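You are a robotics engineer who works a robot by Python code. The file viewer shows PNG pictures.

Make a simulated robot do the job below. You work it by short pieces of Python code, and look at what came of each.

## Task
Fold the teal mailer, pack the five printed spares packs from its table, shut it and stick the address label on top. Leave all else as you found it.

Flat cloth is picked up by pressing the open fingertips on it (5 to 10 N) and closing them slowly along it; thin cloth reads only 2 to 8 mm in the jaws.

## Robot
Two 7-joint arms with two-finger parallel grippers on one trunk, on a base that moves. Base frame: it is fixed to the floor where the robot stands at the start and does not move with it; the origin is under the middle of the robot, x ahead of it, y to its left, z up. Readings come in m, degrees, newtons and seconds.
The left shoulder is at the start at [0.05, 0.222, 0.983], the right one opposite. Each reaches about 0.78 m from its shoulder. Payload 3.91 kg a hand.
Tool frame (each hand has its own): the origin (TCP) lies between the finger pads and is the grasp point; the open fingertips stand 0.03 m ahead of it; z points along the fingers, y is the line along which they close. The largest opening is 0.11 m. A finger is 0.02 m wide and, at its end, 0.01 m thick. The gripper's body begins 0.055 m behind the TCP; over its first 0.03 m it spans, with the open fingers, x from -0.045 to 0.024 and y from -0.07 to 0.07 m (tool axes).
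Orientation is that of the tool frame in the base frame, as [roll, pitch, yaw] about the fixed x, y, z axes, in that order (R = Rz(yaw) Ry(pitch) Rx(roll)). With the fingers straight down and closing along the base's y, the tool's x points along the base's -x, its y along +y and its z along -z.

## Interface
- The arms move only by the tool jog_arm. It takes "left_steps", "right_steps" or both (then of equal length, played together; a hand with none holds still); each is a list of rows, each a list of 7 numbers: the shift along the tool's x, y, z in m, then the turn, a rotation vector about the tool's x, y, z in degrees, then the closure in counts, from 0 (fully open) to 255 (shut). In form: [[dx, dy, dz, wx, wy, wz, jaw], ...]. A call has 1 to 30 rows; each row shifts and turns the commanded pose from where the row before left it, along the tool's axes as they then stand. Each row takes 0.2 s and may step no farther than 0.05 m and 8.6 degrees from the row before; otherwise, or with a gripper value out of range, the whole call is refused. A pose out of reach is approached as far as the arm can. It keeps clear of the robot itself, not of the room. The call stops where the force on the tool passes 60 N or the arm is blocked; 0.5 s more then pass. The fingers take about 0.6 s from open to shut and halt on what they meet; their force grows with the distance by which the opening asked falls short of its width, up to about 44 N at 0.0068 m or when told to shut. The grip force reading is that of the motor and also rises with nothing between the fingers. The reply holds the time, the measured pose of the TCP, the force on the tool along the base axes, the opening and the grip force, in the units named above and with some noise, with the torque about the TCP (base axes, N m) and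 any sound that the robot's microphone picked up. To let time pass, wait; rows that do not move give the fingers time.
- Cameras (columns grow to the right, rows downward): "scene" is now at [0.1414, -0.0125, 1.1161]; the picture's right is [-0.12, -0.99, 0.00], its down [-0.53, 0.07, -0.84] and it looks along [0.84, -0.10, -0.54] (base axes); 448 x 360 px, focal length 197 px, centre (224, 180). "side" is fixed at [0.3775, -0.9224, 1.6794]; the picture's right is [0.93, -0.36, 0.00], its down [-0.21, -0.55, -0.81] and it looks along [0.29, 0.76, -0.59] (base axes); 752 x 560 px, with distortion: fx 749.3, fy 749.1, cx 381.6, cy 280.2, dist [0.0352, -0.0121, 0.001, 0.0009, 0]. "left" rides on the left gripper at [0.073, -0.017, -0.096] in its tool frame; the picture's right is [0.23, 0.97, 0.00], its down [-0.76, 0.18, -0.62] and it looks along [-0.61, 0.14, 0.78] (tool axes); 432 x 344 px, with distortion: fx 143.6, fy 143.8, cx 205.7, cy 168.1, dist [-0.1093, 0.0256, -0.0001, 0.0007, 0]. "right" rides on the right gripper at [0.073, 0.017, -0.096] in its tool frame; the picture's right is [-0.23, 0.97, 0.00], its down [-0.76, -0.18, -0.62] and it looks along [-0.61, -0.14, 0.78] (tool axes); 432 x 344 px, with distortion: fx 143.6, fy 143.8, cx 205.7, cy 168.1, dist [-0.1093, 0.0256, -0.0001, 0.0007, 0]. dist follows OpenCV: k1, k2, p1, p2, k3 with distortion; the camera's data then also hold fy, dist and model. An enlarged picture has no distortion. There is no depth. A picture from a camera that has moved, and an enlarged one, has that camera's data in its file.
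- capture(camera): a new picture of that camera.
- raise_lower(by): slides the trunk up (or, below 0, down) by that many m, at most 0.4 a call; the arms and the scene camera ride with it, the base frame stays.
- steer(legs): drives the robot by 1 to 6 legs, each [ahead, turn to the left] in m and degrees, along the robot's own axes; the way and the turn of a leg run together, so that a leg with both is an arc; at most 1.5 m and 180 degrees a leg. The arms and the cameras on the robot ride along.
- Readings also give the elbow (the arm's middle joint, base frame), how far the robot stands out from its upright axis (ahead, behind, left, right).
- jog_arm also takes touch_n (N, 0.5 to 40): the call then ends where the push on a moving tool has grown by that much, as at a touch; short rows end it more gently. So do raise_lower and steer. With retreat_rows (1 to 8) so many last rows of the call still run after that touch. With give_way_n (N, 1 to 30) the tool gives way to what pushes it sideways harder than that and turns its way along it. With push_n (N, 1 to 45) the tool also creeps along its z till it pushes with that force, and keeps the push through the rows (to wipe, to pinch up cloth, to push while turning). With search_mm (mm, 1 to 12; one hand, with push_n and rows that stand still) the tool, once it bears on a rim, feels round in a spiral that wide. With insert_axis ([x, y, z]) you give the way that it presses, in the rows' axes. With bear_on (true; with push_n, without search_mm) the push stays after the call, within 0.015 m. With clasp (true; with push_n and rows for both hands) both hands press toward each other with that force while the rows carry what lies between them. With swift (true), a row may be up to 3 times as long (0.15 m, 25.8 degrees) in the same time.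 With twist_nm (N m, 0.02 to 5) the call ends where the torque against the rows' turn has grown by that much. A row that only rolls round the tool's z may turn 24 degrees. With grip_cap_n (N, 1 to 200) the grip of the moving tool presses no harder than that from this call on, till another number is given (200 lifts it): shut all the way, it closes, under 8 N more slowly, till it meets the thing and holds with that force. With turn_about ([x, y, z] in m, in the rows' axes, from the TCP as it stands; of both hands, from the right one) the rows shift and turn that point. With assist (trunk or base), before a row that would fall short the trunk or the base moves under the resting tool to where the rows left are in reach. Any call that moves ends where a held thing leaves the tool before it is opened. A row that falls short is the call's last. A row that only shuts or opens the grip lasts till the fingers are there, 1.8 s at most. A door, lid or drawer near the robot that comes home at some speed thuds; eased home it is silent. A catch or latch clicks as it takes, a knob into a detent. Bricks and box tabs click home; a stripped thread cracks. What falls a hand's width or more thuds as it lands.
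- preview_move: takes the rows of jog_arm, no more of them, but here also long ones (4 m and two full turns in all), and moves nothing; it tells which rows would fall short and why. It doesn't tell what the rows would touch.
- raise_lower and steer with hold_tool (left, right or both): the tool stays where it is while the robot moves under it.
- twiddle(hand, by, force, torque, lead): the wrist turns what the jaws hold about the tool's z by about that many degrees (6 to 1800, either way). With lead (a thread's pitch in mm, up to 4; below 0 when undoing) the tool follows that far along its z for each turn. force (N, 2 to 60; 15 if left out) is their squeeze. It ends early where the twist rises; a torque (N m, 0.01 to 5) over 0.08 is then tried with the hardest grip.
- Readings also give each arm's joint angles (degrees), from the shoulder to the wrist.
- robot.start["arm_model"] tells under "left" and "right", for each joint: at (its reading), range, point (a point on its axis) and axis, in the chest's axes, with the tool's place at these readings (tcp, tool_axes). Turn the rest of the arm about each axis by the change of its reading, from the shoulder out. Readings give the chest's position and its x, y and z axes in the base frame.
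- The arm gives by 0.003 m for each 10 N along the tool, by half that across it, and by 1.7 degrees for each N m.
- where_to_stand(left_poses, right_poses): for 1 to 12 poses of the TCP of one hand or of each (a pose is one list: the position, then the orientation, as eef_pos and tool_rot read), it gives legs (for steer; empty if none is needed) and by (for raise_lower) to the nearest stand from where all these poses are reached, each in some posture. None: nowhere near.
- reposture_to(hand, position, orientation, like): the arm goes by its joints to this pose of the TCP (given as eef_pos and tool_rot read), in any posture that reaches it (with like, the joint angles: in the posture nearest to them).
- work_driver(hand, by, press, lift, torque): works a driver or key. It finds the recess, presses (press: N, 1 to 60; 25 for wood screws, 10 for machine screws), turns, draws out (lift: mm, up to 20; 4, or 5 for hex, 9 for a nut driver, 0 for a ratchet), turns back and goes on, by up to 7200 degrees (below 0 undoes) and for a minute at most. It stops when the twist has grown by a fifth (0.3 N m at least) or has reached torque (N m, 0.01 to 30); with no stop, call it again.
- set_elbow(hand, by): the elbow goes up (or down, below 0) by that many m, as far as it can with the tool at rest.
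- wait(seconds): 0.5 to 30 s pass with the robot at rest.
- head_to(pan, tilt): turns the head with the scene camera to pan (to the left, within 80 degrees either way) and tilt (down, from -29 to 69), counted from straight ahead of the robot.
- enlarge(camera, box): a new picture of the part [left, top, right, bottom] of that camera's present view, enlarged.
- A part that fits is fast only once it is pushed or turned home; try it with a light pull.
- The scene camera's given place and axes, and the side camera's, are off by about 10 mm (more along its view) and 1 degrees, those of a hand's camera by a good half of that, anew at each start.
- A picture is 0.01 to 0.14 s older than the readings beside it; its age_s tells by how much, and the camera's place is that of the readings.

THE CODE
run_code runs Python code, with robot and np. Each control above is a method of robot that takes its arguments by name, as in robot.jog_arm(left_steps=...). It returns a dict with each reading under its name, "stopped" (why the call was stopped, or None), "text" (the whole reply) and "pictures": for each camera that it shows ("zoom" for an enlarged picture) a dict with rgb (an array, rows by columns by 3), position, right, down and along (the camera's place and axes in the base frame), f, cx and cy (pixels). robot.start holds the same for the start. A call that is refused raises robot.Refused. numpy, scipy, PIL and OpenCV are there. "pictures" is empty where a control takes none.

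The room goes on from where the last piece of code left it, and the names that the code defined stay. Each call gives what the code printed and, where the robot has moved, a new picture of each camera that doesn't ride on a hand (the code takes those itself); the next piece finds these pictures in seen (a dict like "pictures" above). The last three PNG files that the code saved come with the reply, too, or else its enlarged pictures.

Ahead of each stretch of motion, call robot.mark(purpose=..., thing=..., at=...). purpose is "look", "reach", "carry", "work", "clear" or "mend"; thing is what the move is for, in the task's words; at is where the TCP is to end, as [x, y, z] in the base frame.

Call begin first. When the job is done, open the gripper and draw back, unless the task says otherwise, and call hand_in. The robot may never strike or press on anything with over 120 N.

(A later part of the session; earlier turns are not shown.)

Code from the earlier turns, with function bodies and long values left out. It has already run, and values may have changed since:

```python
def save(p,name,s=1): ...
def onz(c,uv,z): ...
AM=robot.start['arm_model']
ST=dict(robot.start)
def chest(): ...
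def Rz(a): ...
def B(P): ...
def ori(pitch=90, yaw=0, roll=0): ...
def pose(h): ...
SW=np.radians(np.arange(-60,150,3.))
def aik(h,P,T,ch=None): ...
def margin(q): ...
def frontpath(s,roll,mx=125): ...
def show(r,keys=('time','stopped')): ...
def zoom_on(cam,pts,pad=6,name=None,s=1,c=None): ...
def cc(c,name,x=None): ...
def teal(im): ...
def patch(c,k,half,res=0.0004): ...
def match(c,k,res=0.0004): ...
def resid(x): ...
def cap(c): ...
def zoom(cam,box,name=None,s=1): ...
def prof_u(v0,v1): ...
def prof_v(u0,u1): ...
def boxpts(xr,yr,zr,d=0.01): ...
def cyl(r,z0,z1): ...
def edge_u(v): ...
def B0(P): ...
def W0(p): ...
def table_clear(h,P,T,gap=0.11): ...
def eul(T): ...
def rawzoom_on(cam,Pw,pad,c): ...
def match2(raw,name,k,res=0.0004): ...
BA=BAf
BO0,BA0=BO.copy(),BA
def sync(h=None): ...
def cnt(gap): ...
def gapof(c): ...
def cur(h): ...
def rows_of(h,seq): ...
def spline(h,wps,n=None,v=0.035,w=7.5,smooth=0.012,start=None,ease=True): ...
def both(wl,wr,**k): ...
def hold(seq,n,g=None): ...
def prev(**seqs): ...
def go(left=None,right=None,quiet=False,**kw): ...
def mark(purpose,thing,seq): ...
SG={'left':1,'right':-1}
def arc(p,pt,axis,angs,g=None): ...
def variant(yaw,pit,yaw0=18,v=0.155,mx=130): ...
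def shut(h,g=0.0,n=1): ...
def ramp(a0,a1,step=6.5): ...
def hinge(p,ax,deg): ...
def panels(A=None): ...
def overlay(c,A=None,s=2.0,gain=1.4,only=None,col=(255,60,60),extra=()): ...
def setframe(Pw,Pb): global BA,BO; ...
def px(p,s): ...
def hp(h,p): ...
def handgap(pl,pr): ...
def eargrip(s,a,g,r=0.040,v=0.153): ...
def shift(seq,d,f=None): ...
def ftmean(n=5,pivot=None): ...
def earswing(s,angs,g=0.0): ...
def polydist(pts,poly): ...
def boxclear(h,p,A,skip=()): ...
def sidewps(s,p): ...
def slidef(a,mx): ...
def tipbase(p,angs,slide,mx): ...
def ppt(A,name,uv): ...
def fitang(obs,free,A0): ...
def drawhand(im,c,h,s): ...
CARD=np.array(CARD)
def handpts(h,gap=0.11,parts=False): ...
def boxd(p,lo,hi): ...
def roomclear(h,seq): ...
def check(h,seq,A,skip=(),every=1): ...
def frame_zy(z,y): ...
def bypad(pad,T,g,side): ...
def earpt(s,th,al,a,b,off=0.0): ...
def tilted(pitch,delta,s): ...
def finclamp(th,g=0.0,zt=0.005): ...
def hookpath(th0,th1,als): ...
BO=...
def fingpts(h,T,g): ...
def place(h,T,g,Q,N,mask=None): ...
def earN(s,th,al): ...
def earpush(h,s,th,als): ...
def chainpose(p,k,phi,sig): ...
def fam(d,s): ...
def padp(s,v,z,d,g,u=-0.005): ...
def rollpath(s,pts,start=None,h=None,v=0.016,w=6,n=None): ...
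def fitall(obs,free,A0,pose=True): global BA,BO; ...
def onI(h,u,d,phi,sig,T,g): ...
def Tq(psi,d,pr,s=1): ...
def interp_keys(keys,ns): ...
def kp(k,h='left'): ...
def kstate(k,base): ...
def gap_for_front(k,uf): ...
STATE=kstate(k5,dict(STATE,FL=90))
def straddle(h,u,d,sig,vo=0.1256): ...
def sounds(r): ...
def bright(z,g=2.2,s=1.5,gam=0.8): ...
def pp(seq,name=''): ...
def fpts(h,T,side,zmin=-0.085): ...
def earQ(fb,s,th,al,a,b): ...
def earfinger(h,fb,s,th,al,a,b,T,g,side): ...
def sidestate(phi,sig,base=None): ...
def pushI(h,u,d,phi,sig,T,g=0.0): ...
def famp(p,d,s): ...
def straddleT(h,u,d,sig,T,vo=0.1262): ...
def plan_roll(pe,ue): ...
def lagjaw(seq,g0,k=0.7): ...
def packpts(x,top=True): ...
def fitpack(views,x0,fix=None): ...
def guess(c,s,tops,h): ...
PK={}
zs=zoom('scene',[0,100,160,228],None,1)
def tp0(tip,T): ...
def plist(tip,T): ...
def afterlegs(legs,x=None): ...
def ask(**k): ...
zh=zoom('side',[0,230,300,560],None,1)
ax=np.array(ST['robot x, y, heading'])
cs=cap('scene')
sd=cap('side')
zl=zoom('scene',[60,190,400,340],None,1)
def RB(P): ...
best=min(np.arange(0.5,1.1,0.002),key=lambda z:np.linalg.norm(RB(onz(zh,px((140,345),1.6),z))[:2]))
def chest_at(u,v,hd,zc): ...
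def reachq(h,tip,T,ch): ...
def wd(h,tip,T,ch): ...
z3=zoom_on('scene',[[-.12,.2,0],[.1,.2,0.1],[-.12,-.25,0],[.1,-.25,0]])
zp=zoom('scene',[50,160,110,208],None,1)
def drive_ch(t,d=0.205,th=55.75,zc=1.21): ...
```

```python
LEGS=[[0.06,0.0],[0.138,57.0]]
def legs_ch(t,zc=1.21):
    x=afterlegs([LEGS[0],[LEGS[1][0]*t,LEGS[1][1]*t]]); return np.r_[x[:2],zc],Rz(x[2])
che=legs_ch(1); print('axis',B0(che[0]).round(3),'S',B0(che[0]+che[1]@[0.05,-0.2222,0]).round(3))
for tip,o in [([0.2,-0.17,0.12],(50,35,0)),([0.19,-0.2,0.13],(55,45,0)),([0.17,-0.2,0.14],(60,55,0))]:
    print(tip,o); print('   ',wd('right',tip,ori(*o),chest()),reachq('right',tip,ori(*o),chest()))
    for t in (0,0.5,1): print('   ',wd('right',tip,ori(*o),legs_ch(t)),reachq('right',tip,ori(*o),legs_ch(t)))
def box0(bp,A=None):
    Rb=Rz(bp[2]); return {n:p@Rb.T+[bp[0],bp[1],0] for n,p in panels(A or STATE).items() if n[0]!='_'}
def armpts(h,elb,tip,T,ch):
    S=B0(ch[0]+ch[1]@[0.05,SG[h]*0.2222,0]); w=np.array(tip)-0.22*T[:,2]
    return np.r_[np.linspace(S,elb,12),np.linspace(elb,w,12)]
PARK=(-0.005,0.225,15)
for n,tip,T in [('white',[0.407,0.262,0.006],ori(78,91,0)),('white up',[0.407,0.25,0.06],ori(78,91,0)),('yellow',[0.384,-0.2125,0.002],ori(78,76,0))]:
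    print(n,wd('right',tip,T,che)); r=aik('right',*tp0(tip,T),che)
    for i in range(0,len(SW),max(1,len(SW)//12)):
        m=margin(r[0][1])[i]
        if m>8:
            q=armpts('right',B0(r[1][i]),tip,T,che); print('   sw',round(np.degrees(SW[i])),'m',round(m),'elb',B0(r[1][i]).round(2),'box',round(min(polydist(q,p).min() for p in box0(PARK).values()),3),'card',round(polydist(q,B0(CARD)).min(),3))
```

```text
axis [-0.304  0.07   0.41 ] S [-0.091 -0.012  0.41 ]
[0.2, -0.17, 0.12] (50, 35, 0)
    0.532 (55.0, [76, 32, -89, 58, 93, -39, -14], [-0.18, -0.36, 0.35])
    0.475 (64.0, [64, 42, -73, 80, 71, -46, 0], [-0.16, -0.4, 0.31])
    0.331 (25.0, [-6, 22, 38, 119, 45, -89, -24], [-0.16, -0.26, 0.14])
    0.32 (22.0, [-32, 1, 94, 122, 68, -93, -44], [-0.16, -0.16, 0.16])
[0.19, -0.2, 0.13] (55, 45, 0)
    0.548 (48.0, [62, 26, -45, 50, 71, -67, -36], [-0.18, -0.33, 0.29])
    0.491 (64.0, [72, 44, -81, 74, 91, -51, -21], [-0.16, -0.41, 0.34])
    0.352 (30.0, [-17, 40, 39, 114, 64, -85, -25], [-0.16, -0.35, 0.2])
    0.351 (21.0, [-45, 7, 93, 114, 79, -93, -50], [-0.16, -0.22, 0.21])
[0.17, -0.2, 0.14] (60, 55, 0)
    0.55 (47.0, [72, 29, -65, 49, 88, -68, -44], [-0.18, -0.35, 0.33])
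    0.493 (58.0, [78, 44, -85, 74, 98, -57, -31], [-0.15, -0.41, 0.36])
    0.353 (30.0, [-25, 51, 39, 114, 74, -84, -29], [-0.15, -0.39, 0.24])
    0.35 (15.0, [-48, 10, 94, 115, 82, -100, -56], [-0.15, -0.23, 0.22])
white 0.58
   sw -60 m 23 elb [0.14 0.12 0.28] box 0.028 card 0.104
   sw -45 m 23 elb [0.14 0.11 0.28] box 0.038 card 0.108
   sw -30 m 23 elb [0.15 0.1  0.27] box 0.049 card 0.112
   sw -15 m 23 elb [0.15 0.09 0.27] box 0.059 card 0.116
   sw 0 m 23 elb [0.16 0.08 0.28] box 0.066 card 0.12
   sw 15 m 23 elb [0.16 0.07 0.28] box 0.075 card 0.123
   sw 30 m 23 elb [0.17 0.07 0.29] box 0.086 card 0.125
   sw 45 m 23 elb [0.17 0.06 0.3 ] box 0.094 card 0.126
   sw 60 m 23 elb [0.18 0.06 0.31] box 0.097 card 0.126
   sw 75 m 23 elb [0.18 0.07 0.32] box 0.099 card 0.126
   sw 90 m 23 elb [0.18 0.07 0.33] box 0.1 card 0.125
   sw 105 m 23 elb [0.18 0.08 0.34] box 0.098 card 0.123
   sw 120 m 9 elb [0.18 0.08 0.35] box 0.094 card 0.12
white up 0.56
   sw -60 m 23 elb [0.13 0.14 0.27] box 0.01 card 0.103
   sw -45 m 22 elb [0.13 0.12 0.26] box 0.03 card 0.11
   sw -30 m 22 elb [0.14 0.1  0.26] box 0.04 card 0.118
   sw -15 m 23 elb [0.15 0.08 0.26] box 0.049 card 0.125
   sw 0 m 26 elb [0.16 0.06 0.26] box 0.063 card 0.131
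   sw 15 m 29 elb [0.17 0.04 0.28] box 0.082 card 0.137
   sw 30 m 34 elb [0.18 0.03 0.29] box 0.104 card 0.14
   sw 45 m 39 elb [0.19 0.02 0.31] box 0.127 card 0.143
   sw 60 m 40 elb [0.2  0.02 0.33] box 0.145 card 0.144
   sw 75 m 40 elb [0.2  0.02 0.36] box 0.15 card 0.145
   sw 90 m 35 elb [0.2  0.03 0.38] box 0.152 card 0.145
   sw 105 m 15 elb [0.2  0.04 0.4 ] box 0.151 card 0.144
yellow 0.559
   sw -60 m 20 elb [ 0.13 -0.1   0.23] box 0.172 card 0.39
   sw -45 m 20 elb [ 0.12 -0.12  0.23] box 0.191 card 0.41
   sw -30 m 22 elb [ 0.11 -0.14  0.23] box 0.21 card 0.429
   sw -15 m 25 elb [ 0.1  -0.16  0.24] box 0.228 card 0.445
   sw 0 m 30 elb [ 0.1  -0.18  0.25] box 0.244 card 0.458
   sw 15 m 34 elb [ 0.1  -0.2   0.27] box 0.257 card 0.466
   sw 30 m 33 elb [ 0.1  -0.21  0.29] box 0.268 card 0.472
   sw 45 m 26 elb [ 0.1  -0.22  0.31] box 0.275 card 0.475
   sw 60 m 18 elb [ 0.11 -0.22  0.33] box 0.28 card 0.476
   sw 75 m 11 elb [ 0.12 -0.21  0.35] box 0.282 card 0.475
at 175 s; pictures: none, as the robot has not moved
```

```python
LEGS=[[0.062,0.0],[0.148,60.0]]
BOX=(B0(BO)[0],B0(BO)[1],BA-BA0)
Lin=cur('left'); Lin=(np.array([-0.005,0.1195,0.0105]),Lin[1],Lin[2])
Rin=cur('right')
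def inbox(bp,p): Rb=Rz(bp[2]); return (Rb@p[0]+[bp[0],bp[1],0],Rb@p[1],p[2])
def tobox(bp,p): Rb=Rz(-bp[2]); return (Rb@(p[0]-np.array([bp[0],bp[1],0])),Rb@p[1],p[2])
def boxof(pl,pin):
    a=np.degrees(np.arctan2((pl[1]@pin[1].T)[1,0],(pl[1]@pin[1].T)[0,0])); c=pl[0]-Rz(a)@pin[0]; return (c[0],c[1],a)
BO=BO0.copy(); BA=BA0
Ra=inbox(BOX,(np.array([-.028,-.1215,.014]),Rin[1],0.03)); Rb_=inbox(BOX,(np.array([-.035,-.1215,.105]),famp(88,0,-1),0.03))
HOLD=(np.array([0.2,-0.17,0.12]),ori(50,35,0),0.07)
sr0=spline('right',[Ra],n=2)
sr1=spline('right',[Rb_,(np.array([-0.05,-0.15,0.125]),ori(72,10,0),0.04),HOLD],start=sr0[-1],v=0.032,smooth=0.012)
sl0=spline('left',[inbox(BOX,Lin)],n=2)
sl1=spline('left',[inbox(PARK,Lin)],start=sl0[-1],n=10)
SL_=hold(sl0,4)+sl1; SR_=sr0+sr1; n=max(len(SL_),len(SR_)); SL_=hold(SL_,n-len(SL_)); SR_=hold(SR_,n-len(SR_))
for i,(pl,pr) in enumerate(zip(SL_,SR_)):
    bp=boxof(pl,Lin); print(i,np.round(bp,3),pr[0].round(3),boxclear('right',tobox(bp,pr),STATE),roomclear('right',[pr]),'box-card %.3f'%min(polydist(p,B0(CARD)).min() for p in box0(bp).values()))
prev(left=SL_,right=SR_)
```

```text
0 [-0.059  0.035 -7.482] [-0.102 -0.081  0.009] (0.0028, 'body', 'SR') card 0.343 disp 0.156 box-card 0.144
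1 [-0.059  0.035 -7.482] [-0.102 -0.082  0.014] (0.0078, 'body', 'SR') card 0.345 disp 0.155 box-card 0.144
2 [-0.059  0.035 -7.482] [-0.103 -0.082  0.03 ] (0.0084, 'fing', 'SR') card 0.352 disp 0.159 box-card 0.144
3 [-0.059  0.035 -7.482] [-0.106 -0.081  0.061] (0.0084, 'fing', 'IR') card 0.366 disp 0.172 box-card 0.144
4 [-0.059  0.035 -7.482] [-0.108 -0.082  0.091] (0.0103, 'fing', 'SR') card 0.382 disp 0.188 box-card 0.144
5 [-0.059  0.035 -7.482] [-0.098 -0.094  0.108] (0.022, 'fing', 'SR') card 0.397 disp 0.189 box-card 0.144
6 [-0.056  0.045 -6.233] [-0.08  -0.115  0.115] (0.0304, 'fing', 'OR') card 0.413 disp 0.172 box-card 0.136
7 [-0.05   0.065 -3.735] [-0.061 -0.137  0.121] (0.0612, 'fing', 'OR') card 0.429 disp 0.149 box-card 0.118
8 [-0.044  0.086 -1.237] [-0.037 -0.15   0.125] (0.0818, 'fing', 'WR') card 0.431 disp 0.135 box-card 0.102
9 [-0.038  0.107  1.261] [-0.006 -0.154  0.124] (0.0799, 'fing', 'WR') card 0.422 disp 0.130 box-card 0.090
10 [-0.032  0.128  3.759] [ 0.026 -0.156  0.123] (0.0869, 'fing', 'WR') card 0.414 disp 0.126 box-card 0.084
11 [-0.026  0.149  6.257] [ 0.058 -0.159  0.123] (0.1033, 'fing', 'WR') card 0.407 disp 0.122 box-card 0.081
12 [-0.02   0.17   8.755] [ 0.089 -0.161  0.122] (0.126, 'fing', 'WR') card 0.402 disp 0.121 box-card 0.079
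13 [-0.014  0.192 11.253] [ 0.121 -0.164  0.122] (0.1521, 'body', 'WR') card 0.399 disp 0.119 box-card 0.077
14 [-0.008  0.214 13.751] [ 0.153 -0.166  0.121] (0.182, 'fing', 'WR') card 0.397 disp 0.106 box-card 0.075
15 [-0.005  0.225 15.   ] [ 0.184 -0.169  0.12 ] (0.2002, 'fing', 'WR') card 0.397 disp 0.094 box-card 0.074
16 [-0.005  0.225 15.   ] [ 0.2  -0.17  0.12] (0.2031, 'body', 'WR') card 0.398 disp 0.091 box-card 0.074
preview: every row is in reach
at 175 s; pictures: scene, side
```

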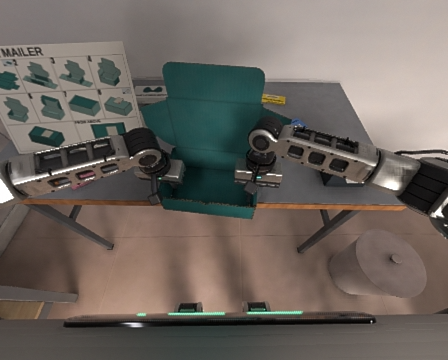

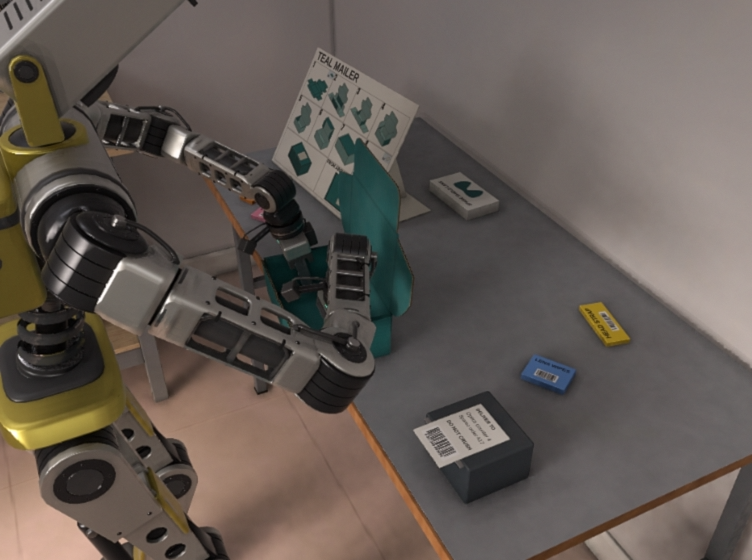

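```python
mark('clear','right wall of the teal mailer',SR_[:6])
r=go(left=SL_[:6],right=SR_[:6])
zl=zoom('left',[0,110,70,180],None,1); save(bright(zl,2.5,1.3),'c.png')
zs=zoom('scene',[150,150,280,230],None,1); save(bright(zs,1.8,2),'a.png')
```

```text
t 176.5 stopped None
 l tip [-0.0468  0.1545  0.0097] z [ 0.21 -0.03 -0.98] F [ 0.6 -0.4 -0.6] M [0.1  0.03 0.03] gap 0.0089 gf 23.3 q [ 52  41 -79 105  49 -77  57]
 r tip [-0.0984 -0.0936  0.108 ] z [ 0.09 -0.   -1.  ] F [ 0.2  0.5 -0.2] M [ 0.01 -0.    0.  ] gap 0.0314 gf 0.0 q [ 60  34 -73 116  62 -99  80]
  * left joints allow a turn about the tool's z of: [260.0, -170.0]
  * right joints allow a turn about the tool's z of: [100.0, -260.0]
  * stops so far: 1, the hardest at 65 N
  ! left off by [ 0.0016 -0.     -0.0007] 1.1 deg
at 177 s; pictures: scene, side, c.png, a.png
```

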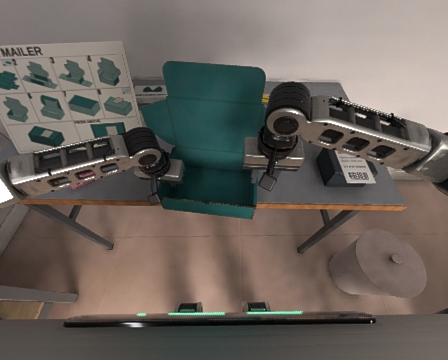

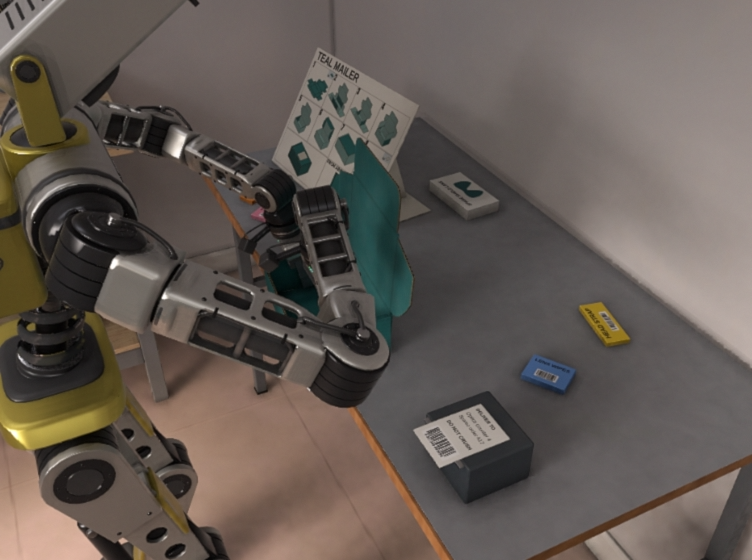

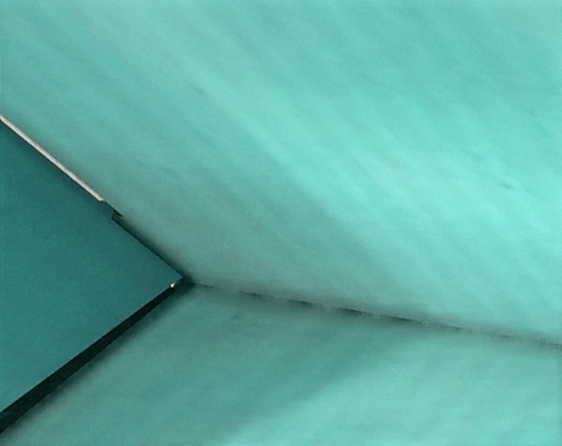

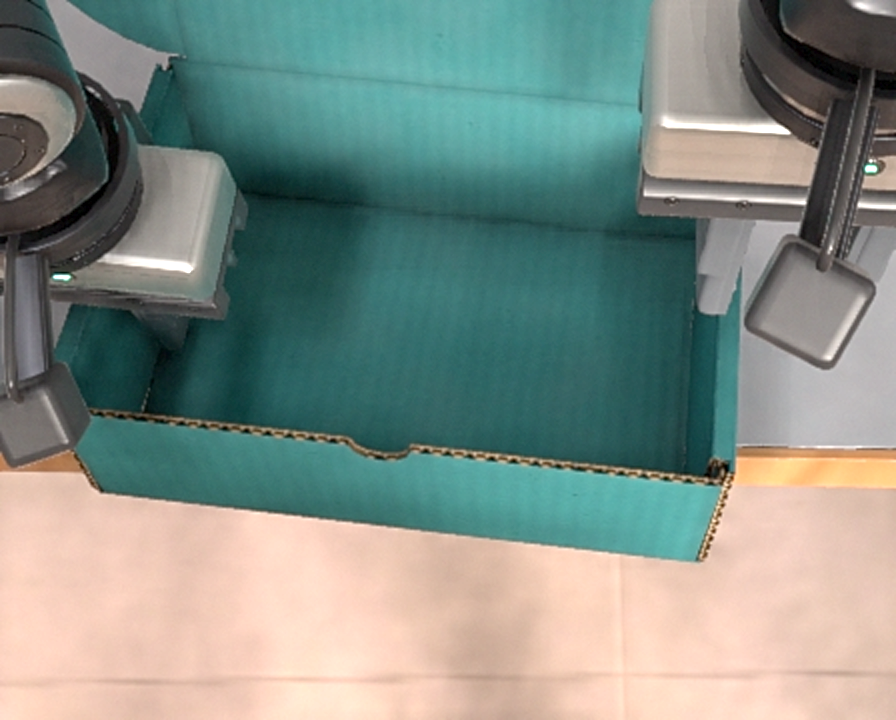

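```python
mark('carry','teal mailer',SL_)
r=go(left=SL_[6:],right=SR_[6:])
def over0(c,bp=None,A=None,s=2.2,gain=1.4,packs=None):
    global BO,BA
    ex=[]
    for k,x in (packs or PK).items(): ex+= [W0(packpts(x,True)),W0(packpts(x,False))]
    bo,ba=BO,BA; bp=bp or BOX
    BO=W0([bp[0],bp[1],0]);BA=BA0+bp[2]
    try: return overlay(c,A or STATE,s,gain,extra=[B(e) for e in ex])
    finally: BO,BA=bo,ba
BOX=PARK
save(over0(cap('right')),'a.png'); save(over0(cap('scene')),'b.png')
```

```text
t 179.6 stopped None
 l tip [-0.0375  0.338   0.0092] z [ 0.21  0.06 -0.98] F [-0.6  0.4 -1.3] M [0.04 0.08 0.01] gap 0.0089 gf 23.3 q [ 48  63 -72 102  56 -67  58]
 r tip [ 0.2009 -0.1713  0.1192] z [ 0.53  0.37 -0.77] F [-0.4  0.3  0. ] M [-0.02  0.03  0.04] gap 0.0695 gf 0.0 q [ 66  30 -66  59  76 -49 -15]
  * left joints allow a turn about the tool's z of: [240.0, -120.0]
  * right joints allow a turn about the tool's z of: [190.0, -150.0]
  * stops so far: 1, the hardest at 65 N
  ! left off by [ 0.0035 -0.0015 -0.0013] 0.9 deg
  ! right off by [ 0.0009 -0.0012 -0.0007] 0.3 deg
at 180 s; pictures: scene, side, a.png, b.png
```

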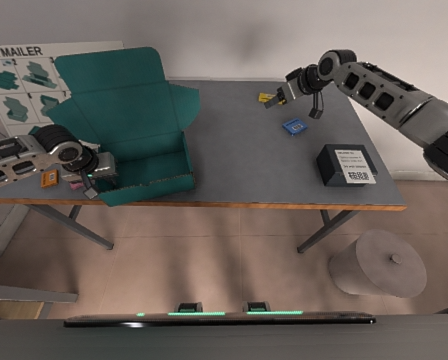

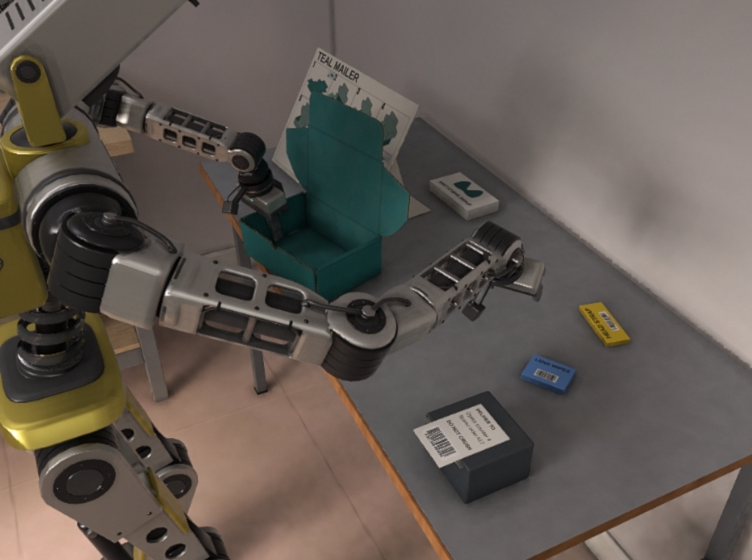

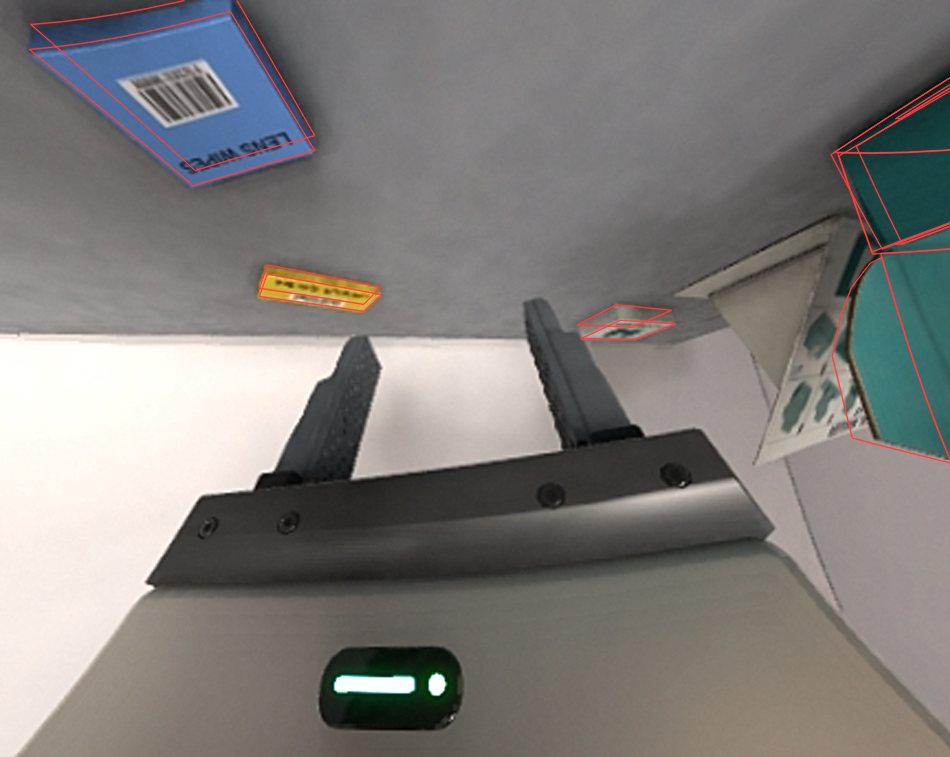

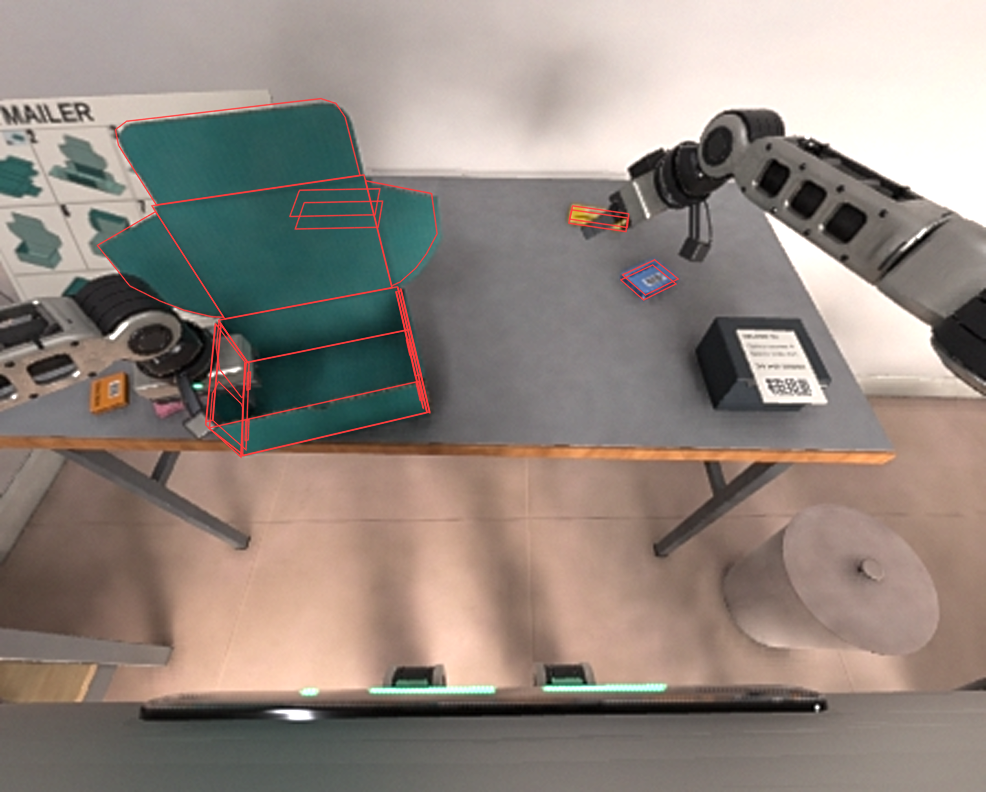

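```python
zor=zoom('scene',[30,160,100,200],None,1); save(bright(zor,1.3,2,1),'a.png')
HOME=np.array(ST['robot x, y, heading'])
robot.mark(purpose='reach',thing='HEAD STRAP spares pack',at=plist([0.384,-0.2125,0.002],ori(80,76,0))[:3])
r=robot.steer(legs=LEGS,hold_tool='both'); show(r)
print(r['text'][-700:])
ax=np.array(ST['robot x, y, heading']); ch=chest(); print('axis',B0(np.r_[ax[:2],0.8]).round(3),ax[2]-BA0,'S',B0(ch[0]+ch[1]@[0.05,-0.2222,0]).round(3))
```

```text
t 188.7 stopped None
 l tip [-0.035   0.3365  0.0111] z [ 0.21  0.06 -0.98] F [ 0.6  0.1 -0.7] M [0.09 0.09 0.  ] gap 0.0089 gf 23.1 q [ 55  17 -85  98  46 -81  48]
 r tip [ 0.2    -0.1742  0.1205] z [ 0.53  0.37 -0.76] F [-0.4 -0.1  0.2] M [-0.02  0.02 -0.02] gap 0.0695 gf 0.1 q [  58  139 -115  126   34    2   48]
  * stops so far: 1, the hardest at 65 N
  * cut short: leg 2
.3, 46.4, -80.6, 47.5]
left_elbow: [0.3447, 0.5046, 1.0432]
right_eef_pos: [0.9377, -0.0766, 0.9432]
right_tool_rot: [-179.4, 40.2, -137.6]
right_ft_force: [-0.4, -0.1, 0.2]
right_torque: [-0.02, 0.02, -0.02]
right_finger_gap: 0.0695
right_gripper_force: 0.1
right_joint angles: [57.9, 138.9, -114.9, 125.5, 33.6, 2.1, 47.8]
right_elbow: [0.697, -0.2517, 1.3141]
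trunk travel left (down, up): [-0.452, 0.031]
robot x, y, heading: [0.4174, 0.104, 55.0]
stands out: [0.428, 0.293, 0.343, 0.58]
chest position: [0.418, 0.1019, 1.209]
chest axes: [[0.5722, 0.8201, -0.0001], [-0.8201, 0.5722, 0.0001], [0.0001, 0.0, 1.0]]
head pan, tilt: [-0.1, 56.1]
stops so far: 1, the hardest at 65 N
cut short: leg 2
axis [-0.311  0.057  0.   ] 48.05 S [-0.111 -0.056  0.409]
at 189 s; pictures: scene, side, a.png
```

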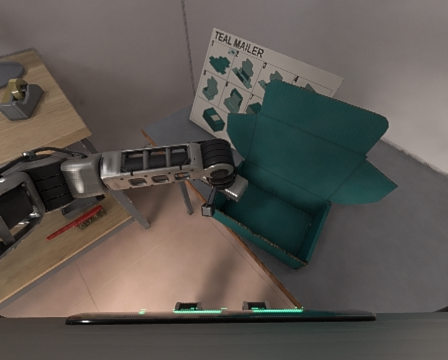

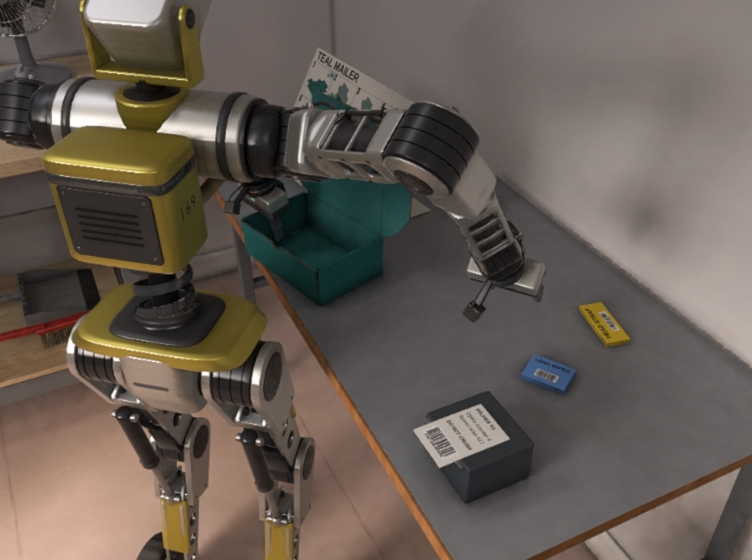

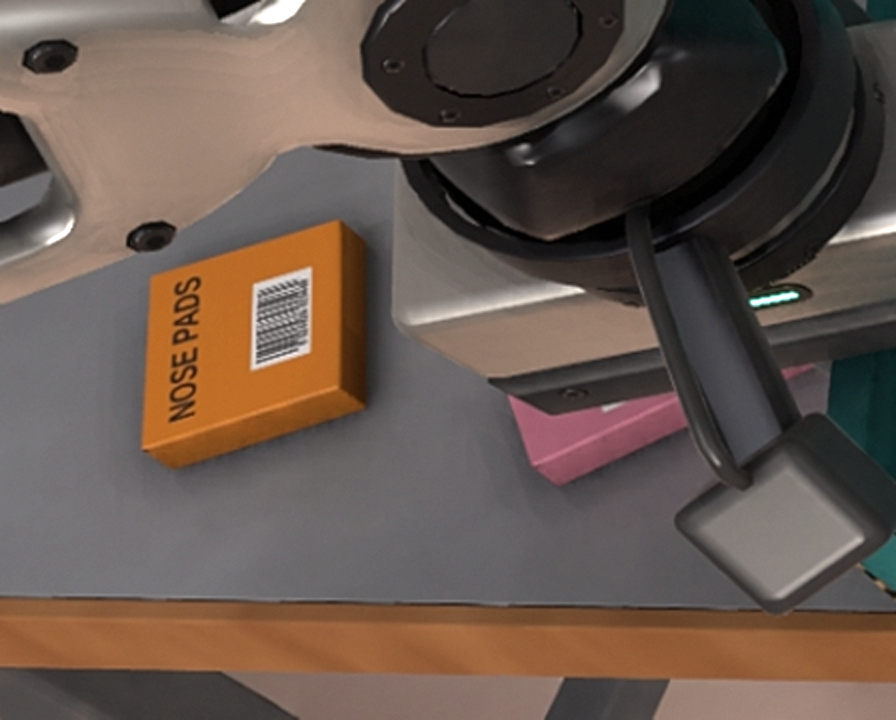

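```python
sync('right'); sync('left')
to=[(150,277),(342,221),(341,388),(142,449)]
PK['orange']=fitpack([(zor,2,to,[(172,468),(367,407),(366,243)])],guess(zor,2,to,.012))
y=PK['yellow']; TY=ori(78,y[2],0)
pre=(np.array([y[0],y[1],0.0035])-0.04*TY[:,2],TY,0.066)
s=spline('right',[(np.array([0.33,-0.215,0.085]),ori(72,66,0),0.066),pre],v=0.035,smooth=0.015)
t=prev(right=s); print(wd('right',[y[0],y[1],0.0035],TY,chest()))
if 'every row' in t:
    mark('reach','HEAD STRAP spares pack',[(np.array([y[0],y[1],0.0035]),TY,0)])
    r=go(right=s)
    cr=cap('right'); save(over0(cr),'a.png')
```

```text
[-0.0161  0.5328 24.034   0.0537  0.0416  0.009 ] res mrad 0.62
preview: every row is in reach
0.557
t 190.9 stopped None
 l tip [-0.0351  0.3367  0.0111] z [ 0.21  0.06 -0.98] F [-0.1 -0.1 -1.1] M [ 0.09  0.11 -0.01] gap 0.0089 gf 22.8 q [ 55  17 -85  98  46 -81  48]
 r tip [ 0.382  -0.2228  0.0423] z [ 0.05  0.2  -0.98] F [ 0.6 -0.4  0.1] M [-0.02 -0.04  0.02] gap 0.0666 gf 0.1 q [-49  96  -7  49 -27  53  90]
  * right joints allow a turn about the tool's z of: [100.0, -270.0]
  * stops so far: 1, the hardest at 65 N
  ! right off by [ 0.0001 -0.0022 -0.0003] 0.4 deg
at 191 s; pictures: scene, side, a.png
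```

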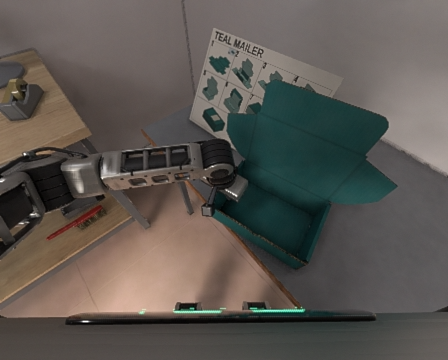

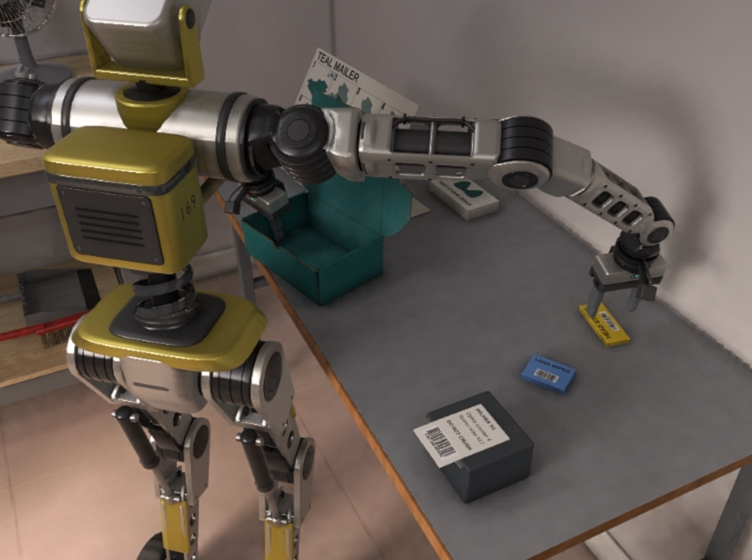

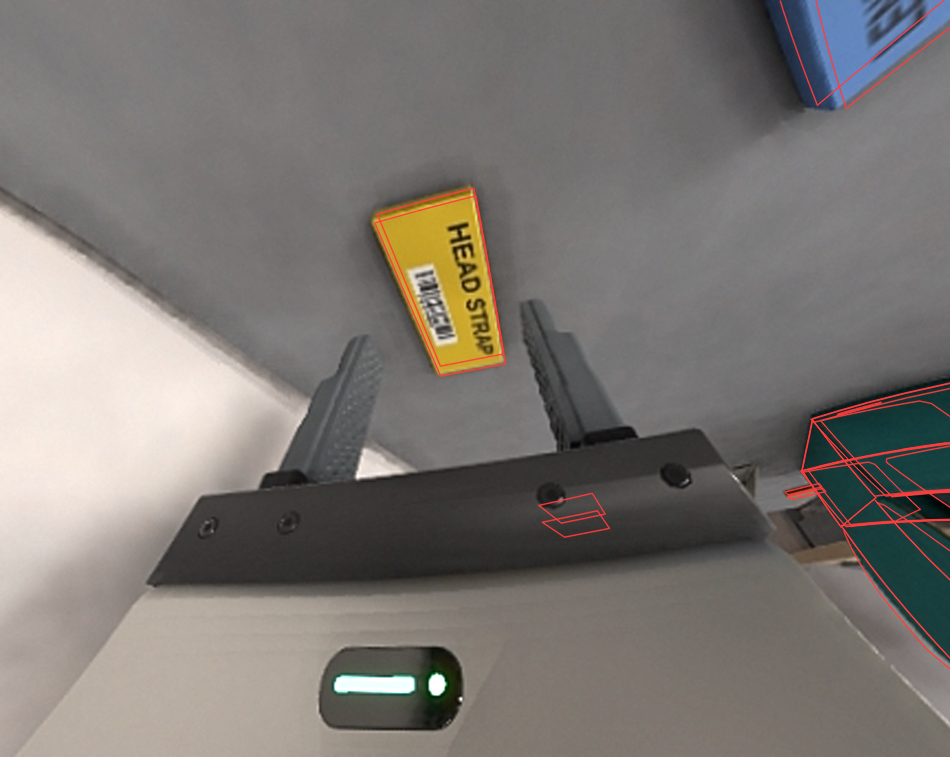

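```python
g=(np.array([y[0],y[1]+0.001,0.0035]),TY,0.066)
s=spline('right',[g],n=4)
s+= [(g[0],TY,0.048),(g[0],TY,0.040),(g[0],TY,0.040)]
r=go(right=s)
YIN=None
if r['right_gripper_force']>8:
    P,T=pose('right'); ytip=B(P+0.03*T[:,2]); print('tip at grasp',ytip)
    s=spline('right',[(np.array([0.375,-0.19,0.06]),ori(78,78,0),None)],n=4)
    mark('carry','HEAD STRAP spares pack',[(np.array([0.42,0.265,0.03]),ori(78,91,0),0)])
    r=go(right=s)
    cr=cap('right'); save(over0(cr),'a.png')
```

```text
t 193.7 stopped None
 l tip [-0.035   0.3366  0.0111] z [ 0.21  0.06 -0.98] F [ 0.8  0.6 -0.9] M [ 0.12  0.07 -0.01] gap 0.0089 gf 23.0 q [ 55  17 -85  99  47 -81  48]
 r tip [ 0.3855 -0.2132  0.0038] z [ 0.05  0.2  -0.98] F [-0.5 -0.3  0. ] M [ 0.03 -0.02  0.01] gap 0.0433 gf 21.9 q [ -8  77 -14  44 -70  63 100]
  * left_mean force: [0.08, -0.19, -0.31]
  * right_mean force: [-0.01, -0.18, 0.22]
  * right joints allow a turn about the tool's z of: [70.0, -270.0]
  * stops so far: 1, the hardest at 65 N
  ! right off by [ 0.0015 -0.0017  0.0003] 0.4 deg
tip at grasp [ 0.3855 -0.2132  0.0038]
t 194.9 stopped None
 l tip [-0.0351  0.3366  0.0109] z [ 0.21  0.06 -0.98] F [-0.1 -0.3 -1.3] M [ 0.07  0.12 -0.05] gap 0.0089 gf 22.9 q [ 54  17 -86  98  46 -80  47]
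 r tip [ 0.3745 -0.1909  0.0594] z [ 0.04  0.2  -0.98] F [-0.1  0.  -1. ] M [-0.03 -0.01  0.  ] gap 0.0433 gf 22.1 q [-28 100 -28  59 -30  50  93]
  * right joints allow a turn about the tool's z of: [110.0, -270.0]
  * stops so far: 1, the hardest at 65 N
at 195 s; pictures: scene, side, a.png
```

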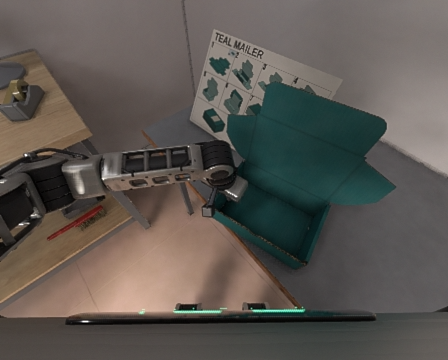

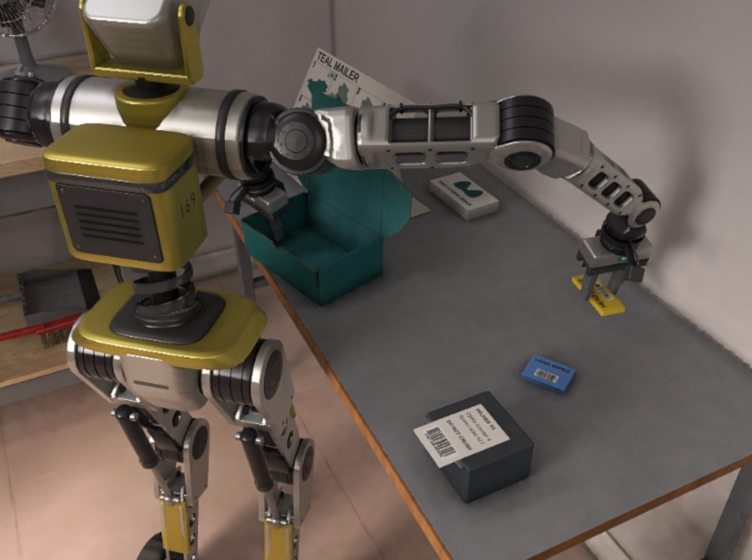

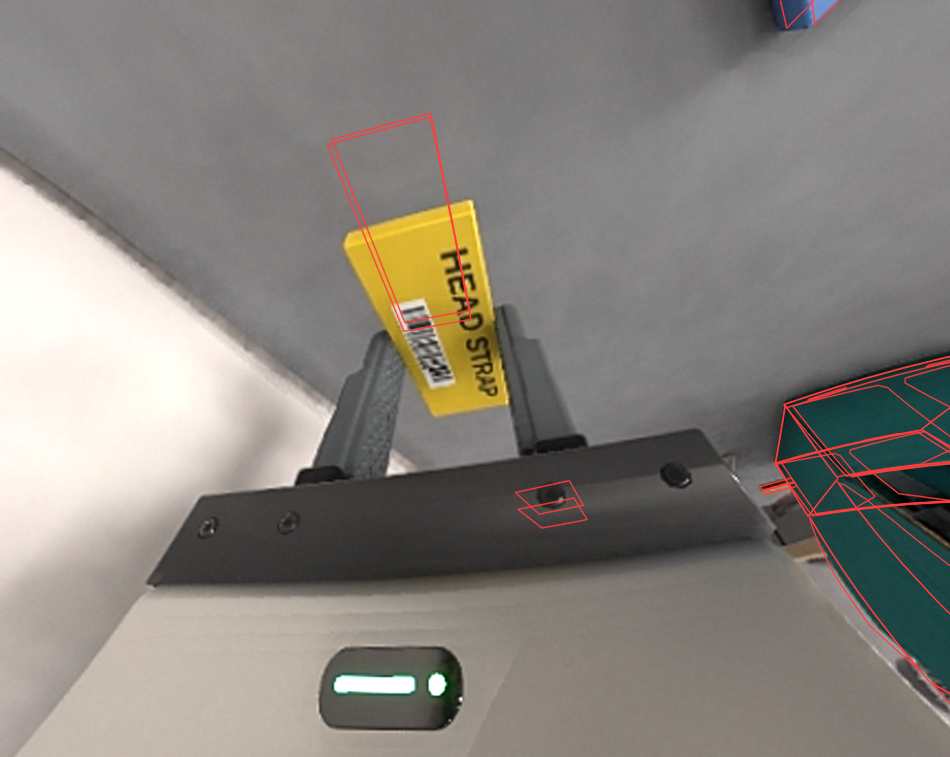

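```python
r=robot.steer(legs=[[0.028,12.0]],hold_tool='left'); show(r)
sync('right'); sync('left')
ax=np.array(ST['robot x, y, heading']); ch=chest(); print('axis',B0(np.r_[ax[:2],0.8]).round(3),ax[2]-BA0,'S',B0(ch[0]+ch[1]@[0.05,-0.2222,0]).round(3))
w=PK['white']; TW=ori(78,w[2],0)
print(wd('right',[w[0],w[1]-0.024,0.006],TW,ch))
cr=cap('right'); save(over0(cr),'a.png')
s=spline('right',[(np.array([w[0]+0.012,w[1]-0.09,0.06]),TW,None),(np.array([w[0]+0.014,w[1]-0.024,0.048]),TW,None),(np.array([w[0]+0.014,w[1]-0.024,0.031]),TW,None),(np.array([w[0],w[1]-0.024,0.007]),TW,None)],v=0.035,smooth=0.008)
prev(right=s)
```

```text
t 197.6 stopped None
 l tip [-0.0379  0.3371  0.0102] z [ 0.21  0.06 -0.98] F [-0.1 -0.6 -1.5] M [ 0.05  0.06 -0.03] gap 0.0089 gf 22.8 q [ 54   4 -89  93  45 -81  43]
 r tip [ 0.4281 -0.0199  0.0607] z [-0.    0.21 -0.98] F [-0.4 -0.2  0.8] M [ 0.03 -0.    0.01] gap 0.0433 gf 22.6 q [-29 101 -28  59 -27  50  92]
  * stops so far: 1, the hardest at 65 N
axis [-0.297  0.079  0.   ] 60.349999999999994 S [-0.076  0.01   0.413]
0.561
preview: every row is in reach
at 198 s; pictures: scene, side, a.png
```

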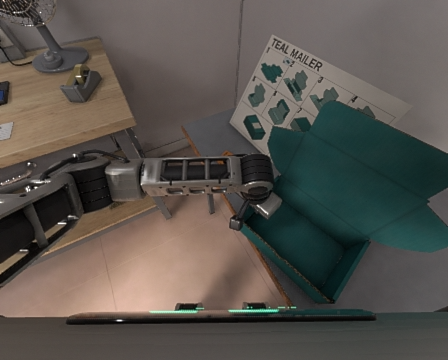

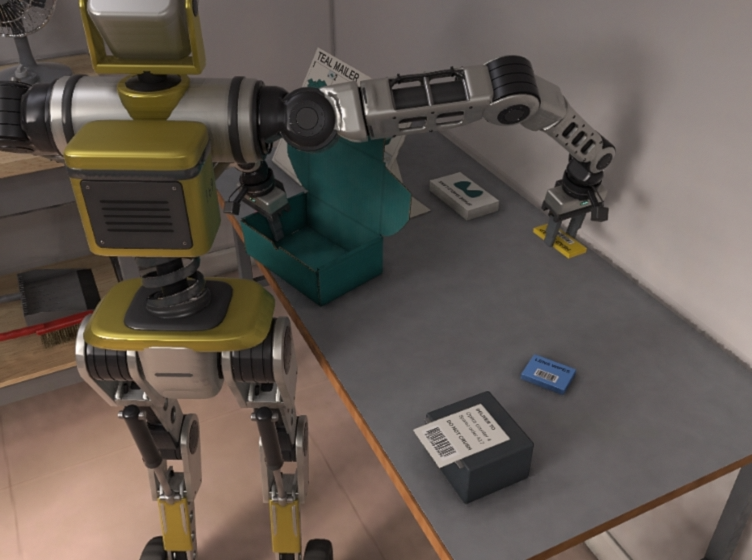

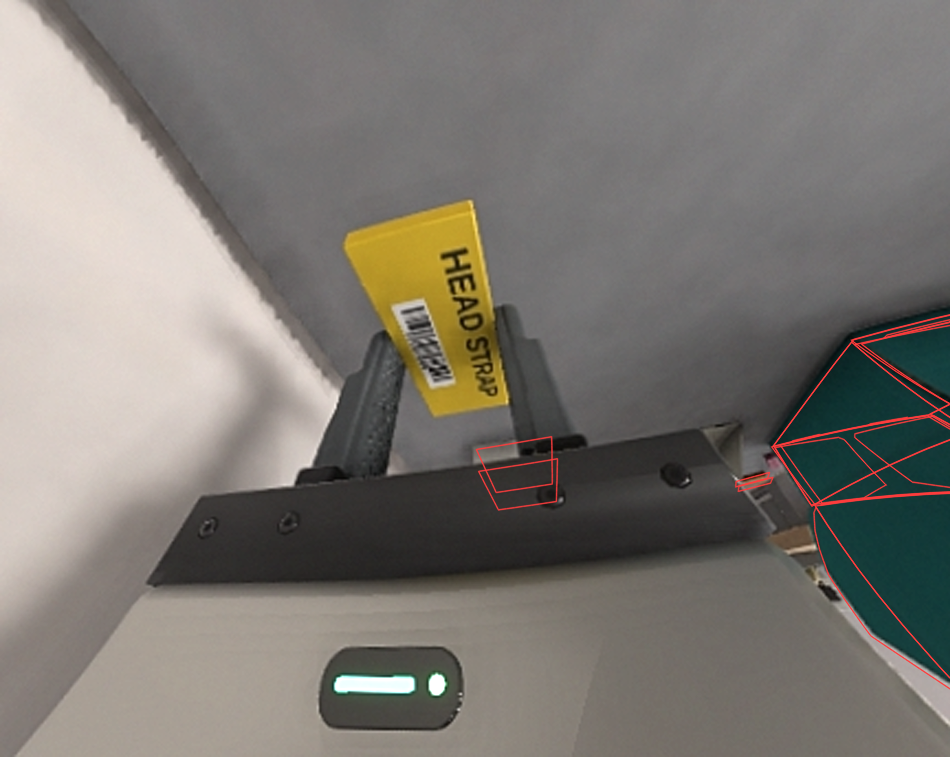

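```python
s=spline('right',[(np.array([w[0]+0.014,w[1]-0.085,0.056]),TW,None)],v=0.035)
mark('carry','HEAD STRAP spares pack',[(np.array([w[0]+0.014,w[1]-0.024,0.031]),TW,0)])
r=go(right=s)
print('elbow',B0(ST['right_elbow']))
q=armpts('right',B0(ST['right_elbow']),cur('right')[0],TW,chest()); print('box',round(min(polydist(q,p).min() for p in box0(PARK).values()),3),'card',round(polydist(q,B0(CARD)).min(),3))
cr=cap('right'); zr=zoom('right',[140,80,290,200],None,1); save(over0(zr),'a.png')
```

```text
t 200.2 stopped None
 l tip [-0.0377  0.3375  0.0104] z [ 0.21  0.06 -0.98] F [-0.8  1.1 -0.1] M [ 0.07  0.1  -0.01] gap 0.0089 gf 23.2 q [ 54   4 -89  93  45 -81  43]
 r tip [0.4194 0.2063 0.056 ] z [-0.    0.2  -0.98] F [-0.2  0.2  0.1] M [ 0.01 -0.03 -0.02] gap 0.0433 gf 22.5 q [  37   60  -28   55 -108   79  130]
  * right joints allow a turn about the tool's z of: [40.0, -300.0]
  * stops so far: 1, the hardest at 65 N
  ! right off by [-0.0017  0.0007  0.    ] 0.2 deg
elbow [ 0.1975 -0.0198  0.3014]
box 0.141 card 0.184
at 200 s; pictures: scene, side, a.png
```

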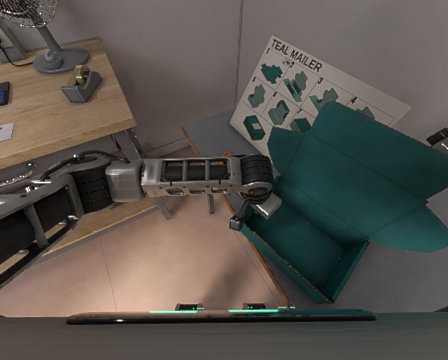

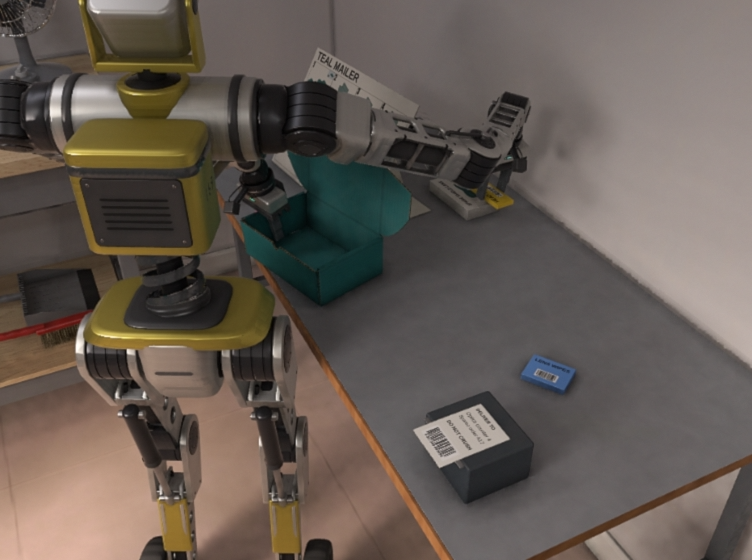

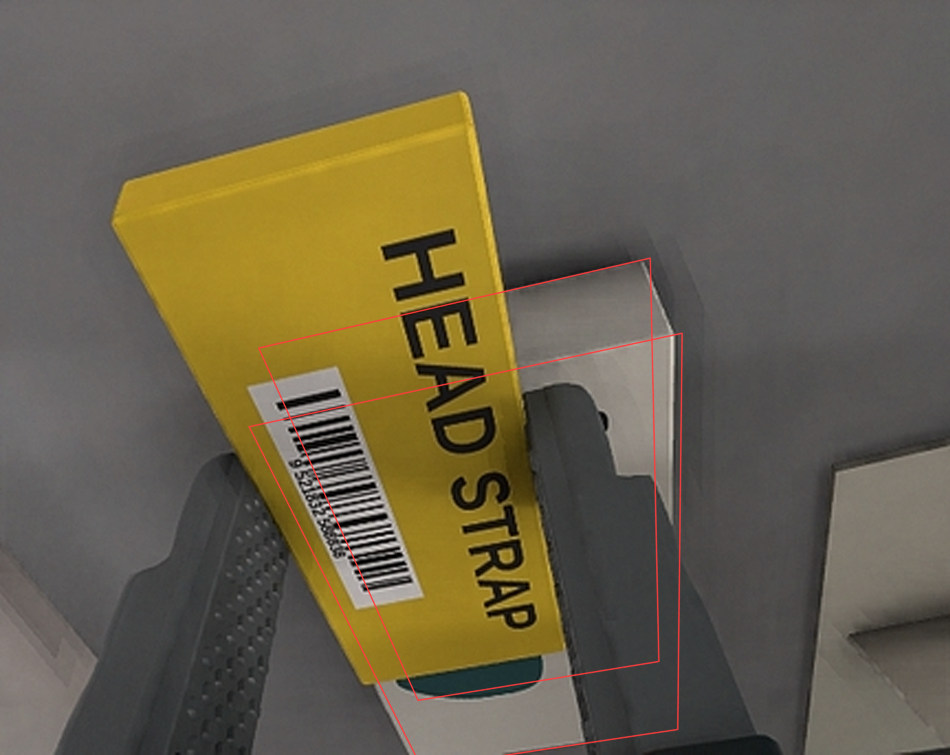

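```python
w=PK['white']; w[0]+=0.0016
gw=np.array([w[0]+0.0006,w[1]-0.022,0.008]); py=gw+[0.014,0,0]; py[2]=0.0303
s=spline('right',[(py+[0,-0.004,0.016],TW,None),(py,TW,None)],v=0.02,smooth=0.005)
r=go(right=s)
print('elbow',B0(ST['right_elbow']))
if abs(r['right_ft_force'][2])<8:
    s=[(py,TW,0.055)]+spline('right',[(np.r_[gw[:2],0.033],TW,0.11)],start=(py,TW,0.055),n=2)
    s+=spline('right',[(gw,TW,0.11)],start=s[-1],n=3)
    mark('reach','SPARE SHIELD LENS pack',s)
    r=go(right=s)
    cr=cap('right'); save(over0(cr),'a.png')
```

```text
t 201.6 stopped None
 l tip [-0.0379  0.3374  0.0105] z [ 0.21  0.06 -0.98] F [-0.1  0.5 -0.9] M [ 0.12  0.08 -0.05] gap 0.0089 gf 22.9 q [ 54   4 -89  93  45 -81  43]
 r tip [0.4229 0.2692 0.0296] z [-0.01  0.21 -0.98] F [-0.3 -0.5  1.6] M [0.04 0.08 0.  ] gap 0.0433 gf 22.3 q [  51   46  -34   35 -115   76  125]
  * right joints allow a turn about the tool's z of: [50.0, -300.0]
  * stops so far: 1, the hardest at 65 N
elbow [0.1915 0.0594 0.2929]
t 203.4 stopped None
 l tip [-0.0387  0.3365  0.0116] z [ 0.21  0.06 -0.98] F [-0.   0.6 -1.3] M [ 0.04  0.07 -0.03] gap 0.0089 gf 23.3 q [ 54   4 -89  92  45 -80  43]
 r tip [0.4079 0.2674 0.0248] z [-0.04  0.22 -0.98] F [ 3.1 -2.9 31.6] M [-0.21  1.73  0.12] gap 0.1098 gf 0.0 q [  48   47  -33   38 -113   77  126]
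  * right joints allow a turn about the tool's z of: [40.0, -300.0]
  * stops so far: 1, the hardest at 65 N
  ! right off by [-0.0003 -0.0015  0.0167] 2.3 deg
at 203 s; pictures: scene, side, a.png
```

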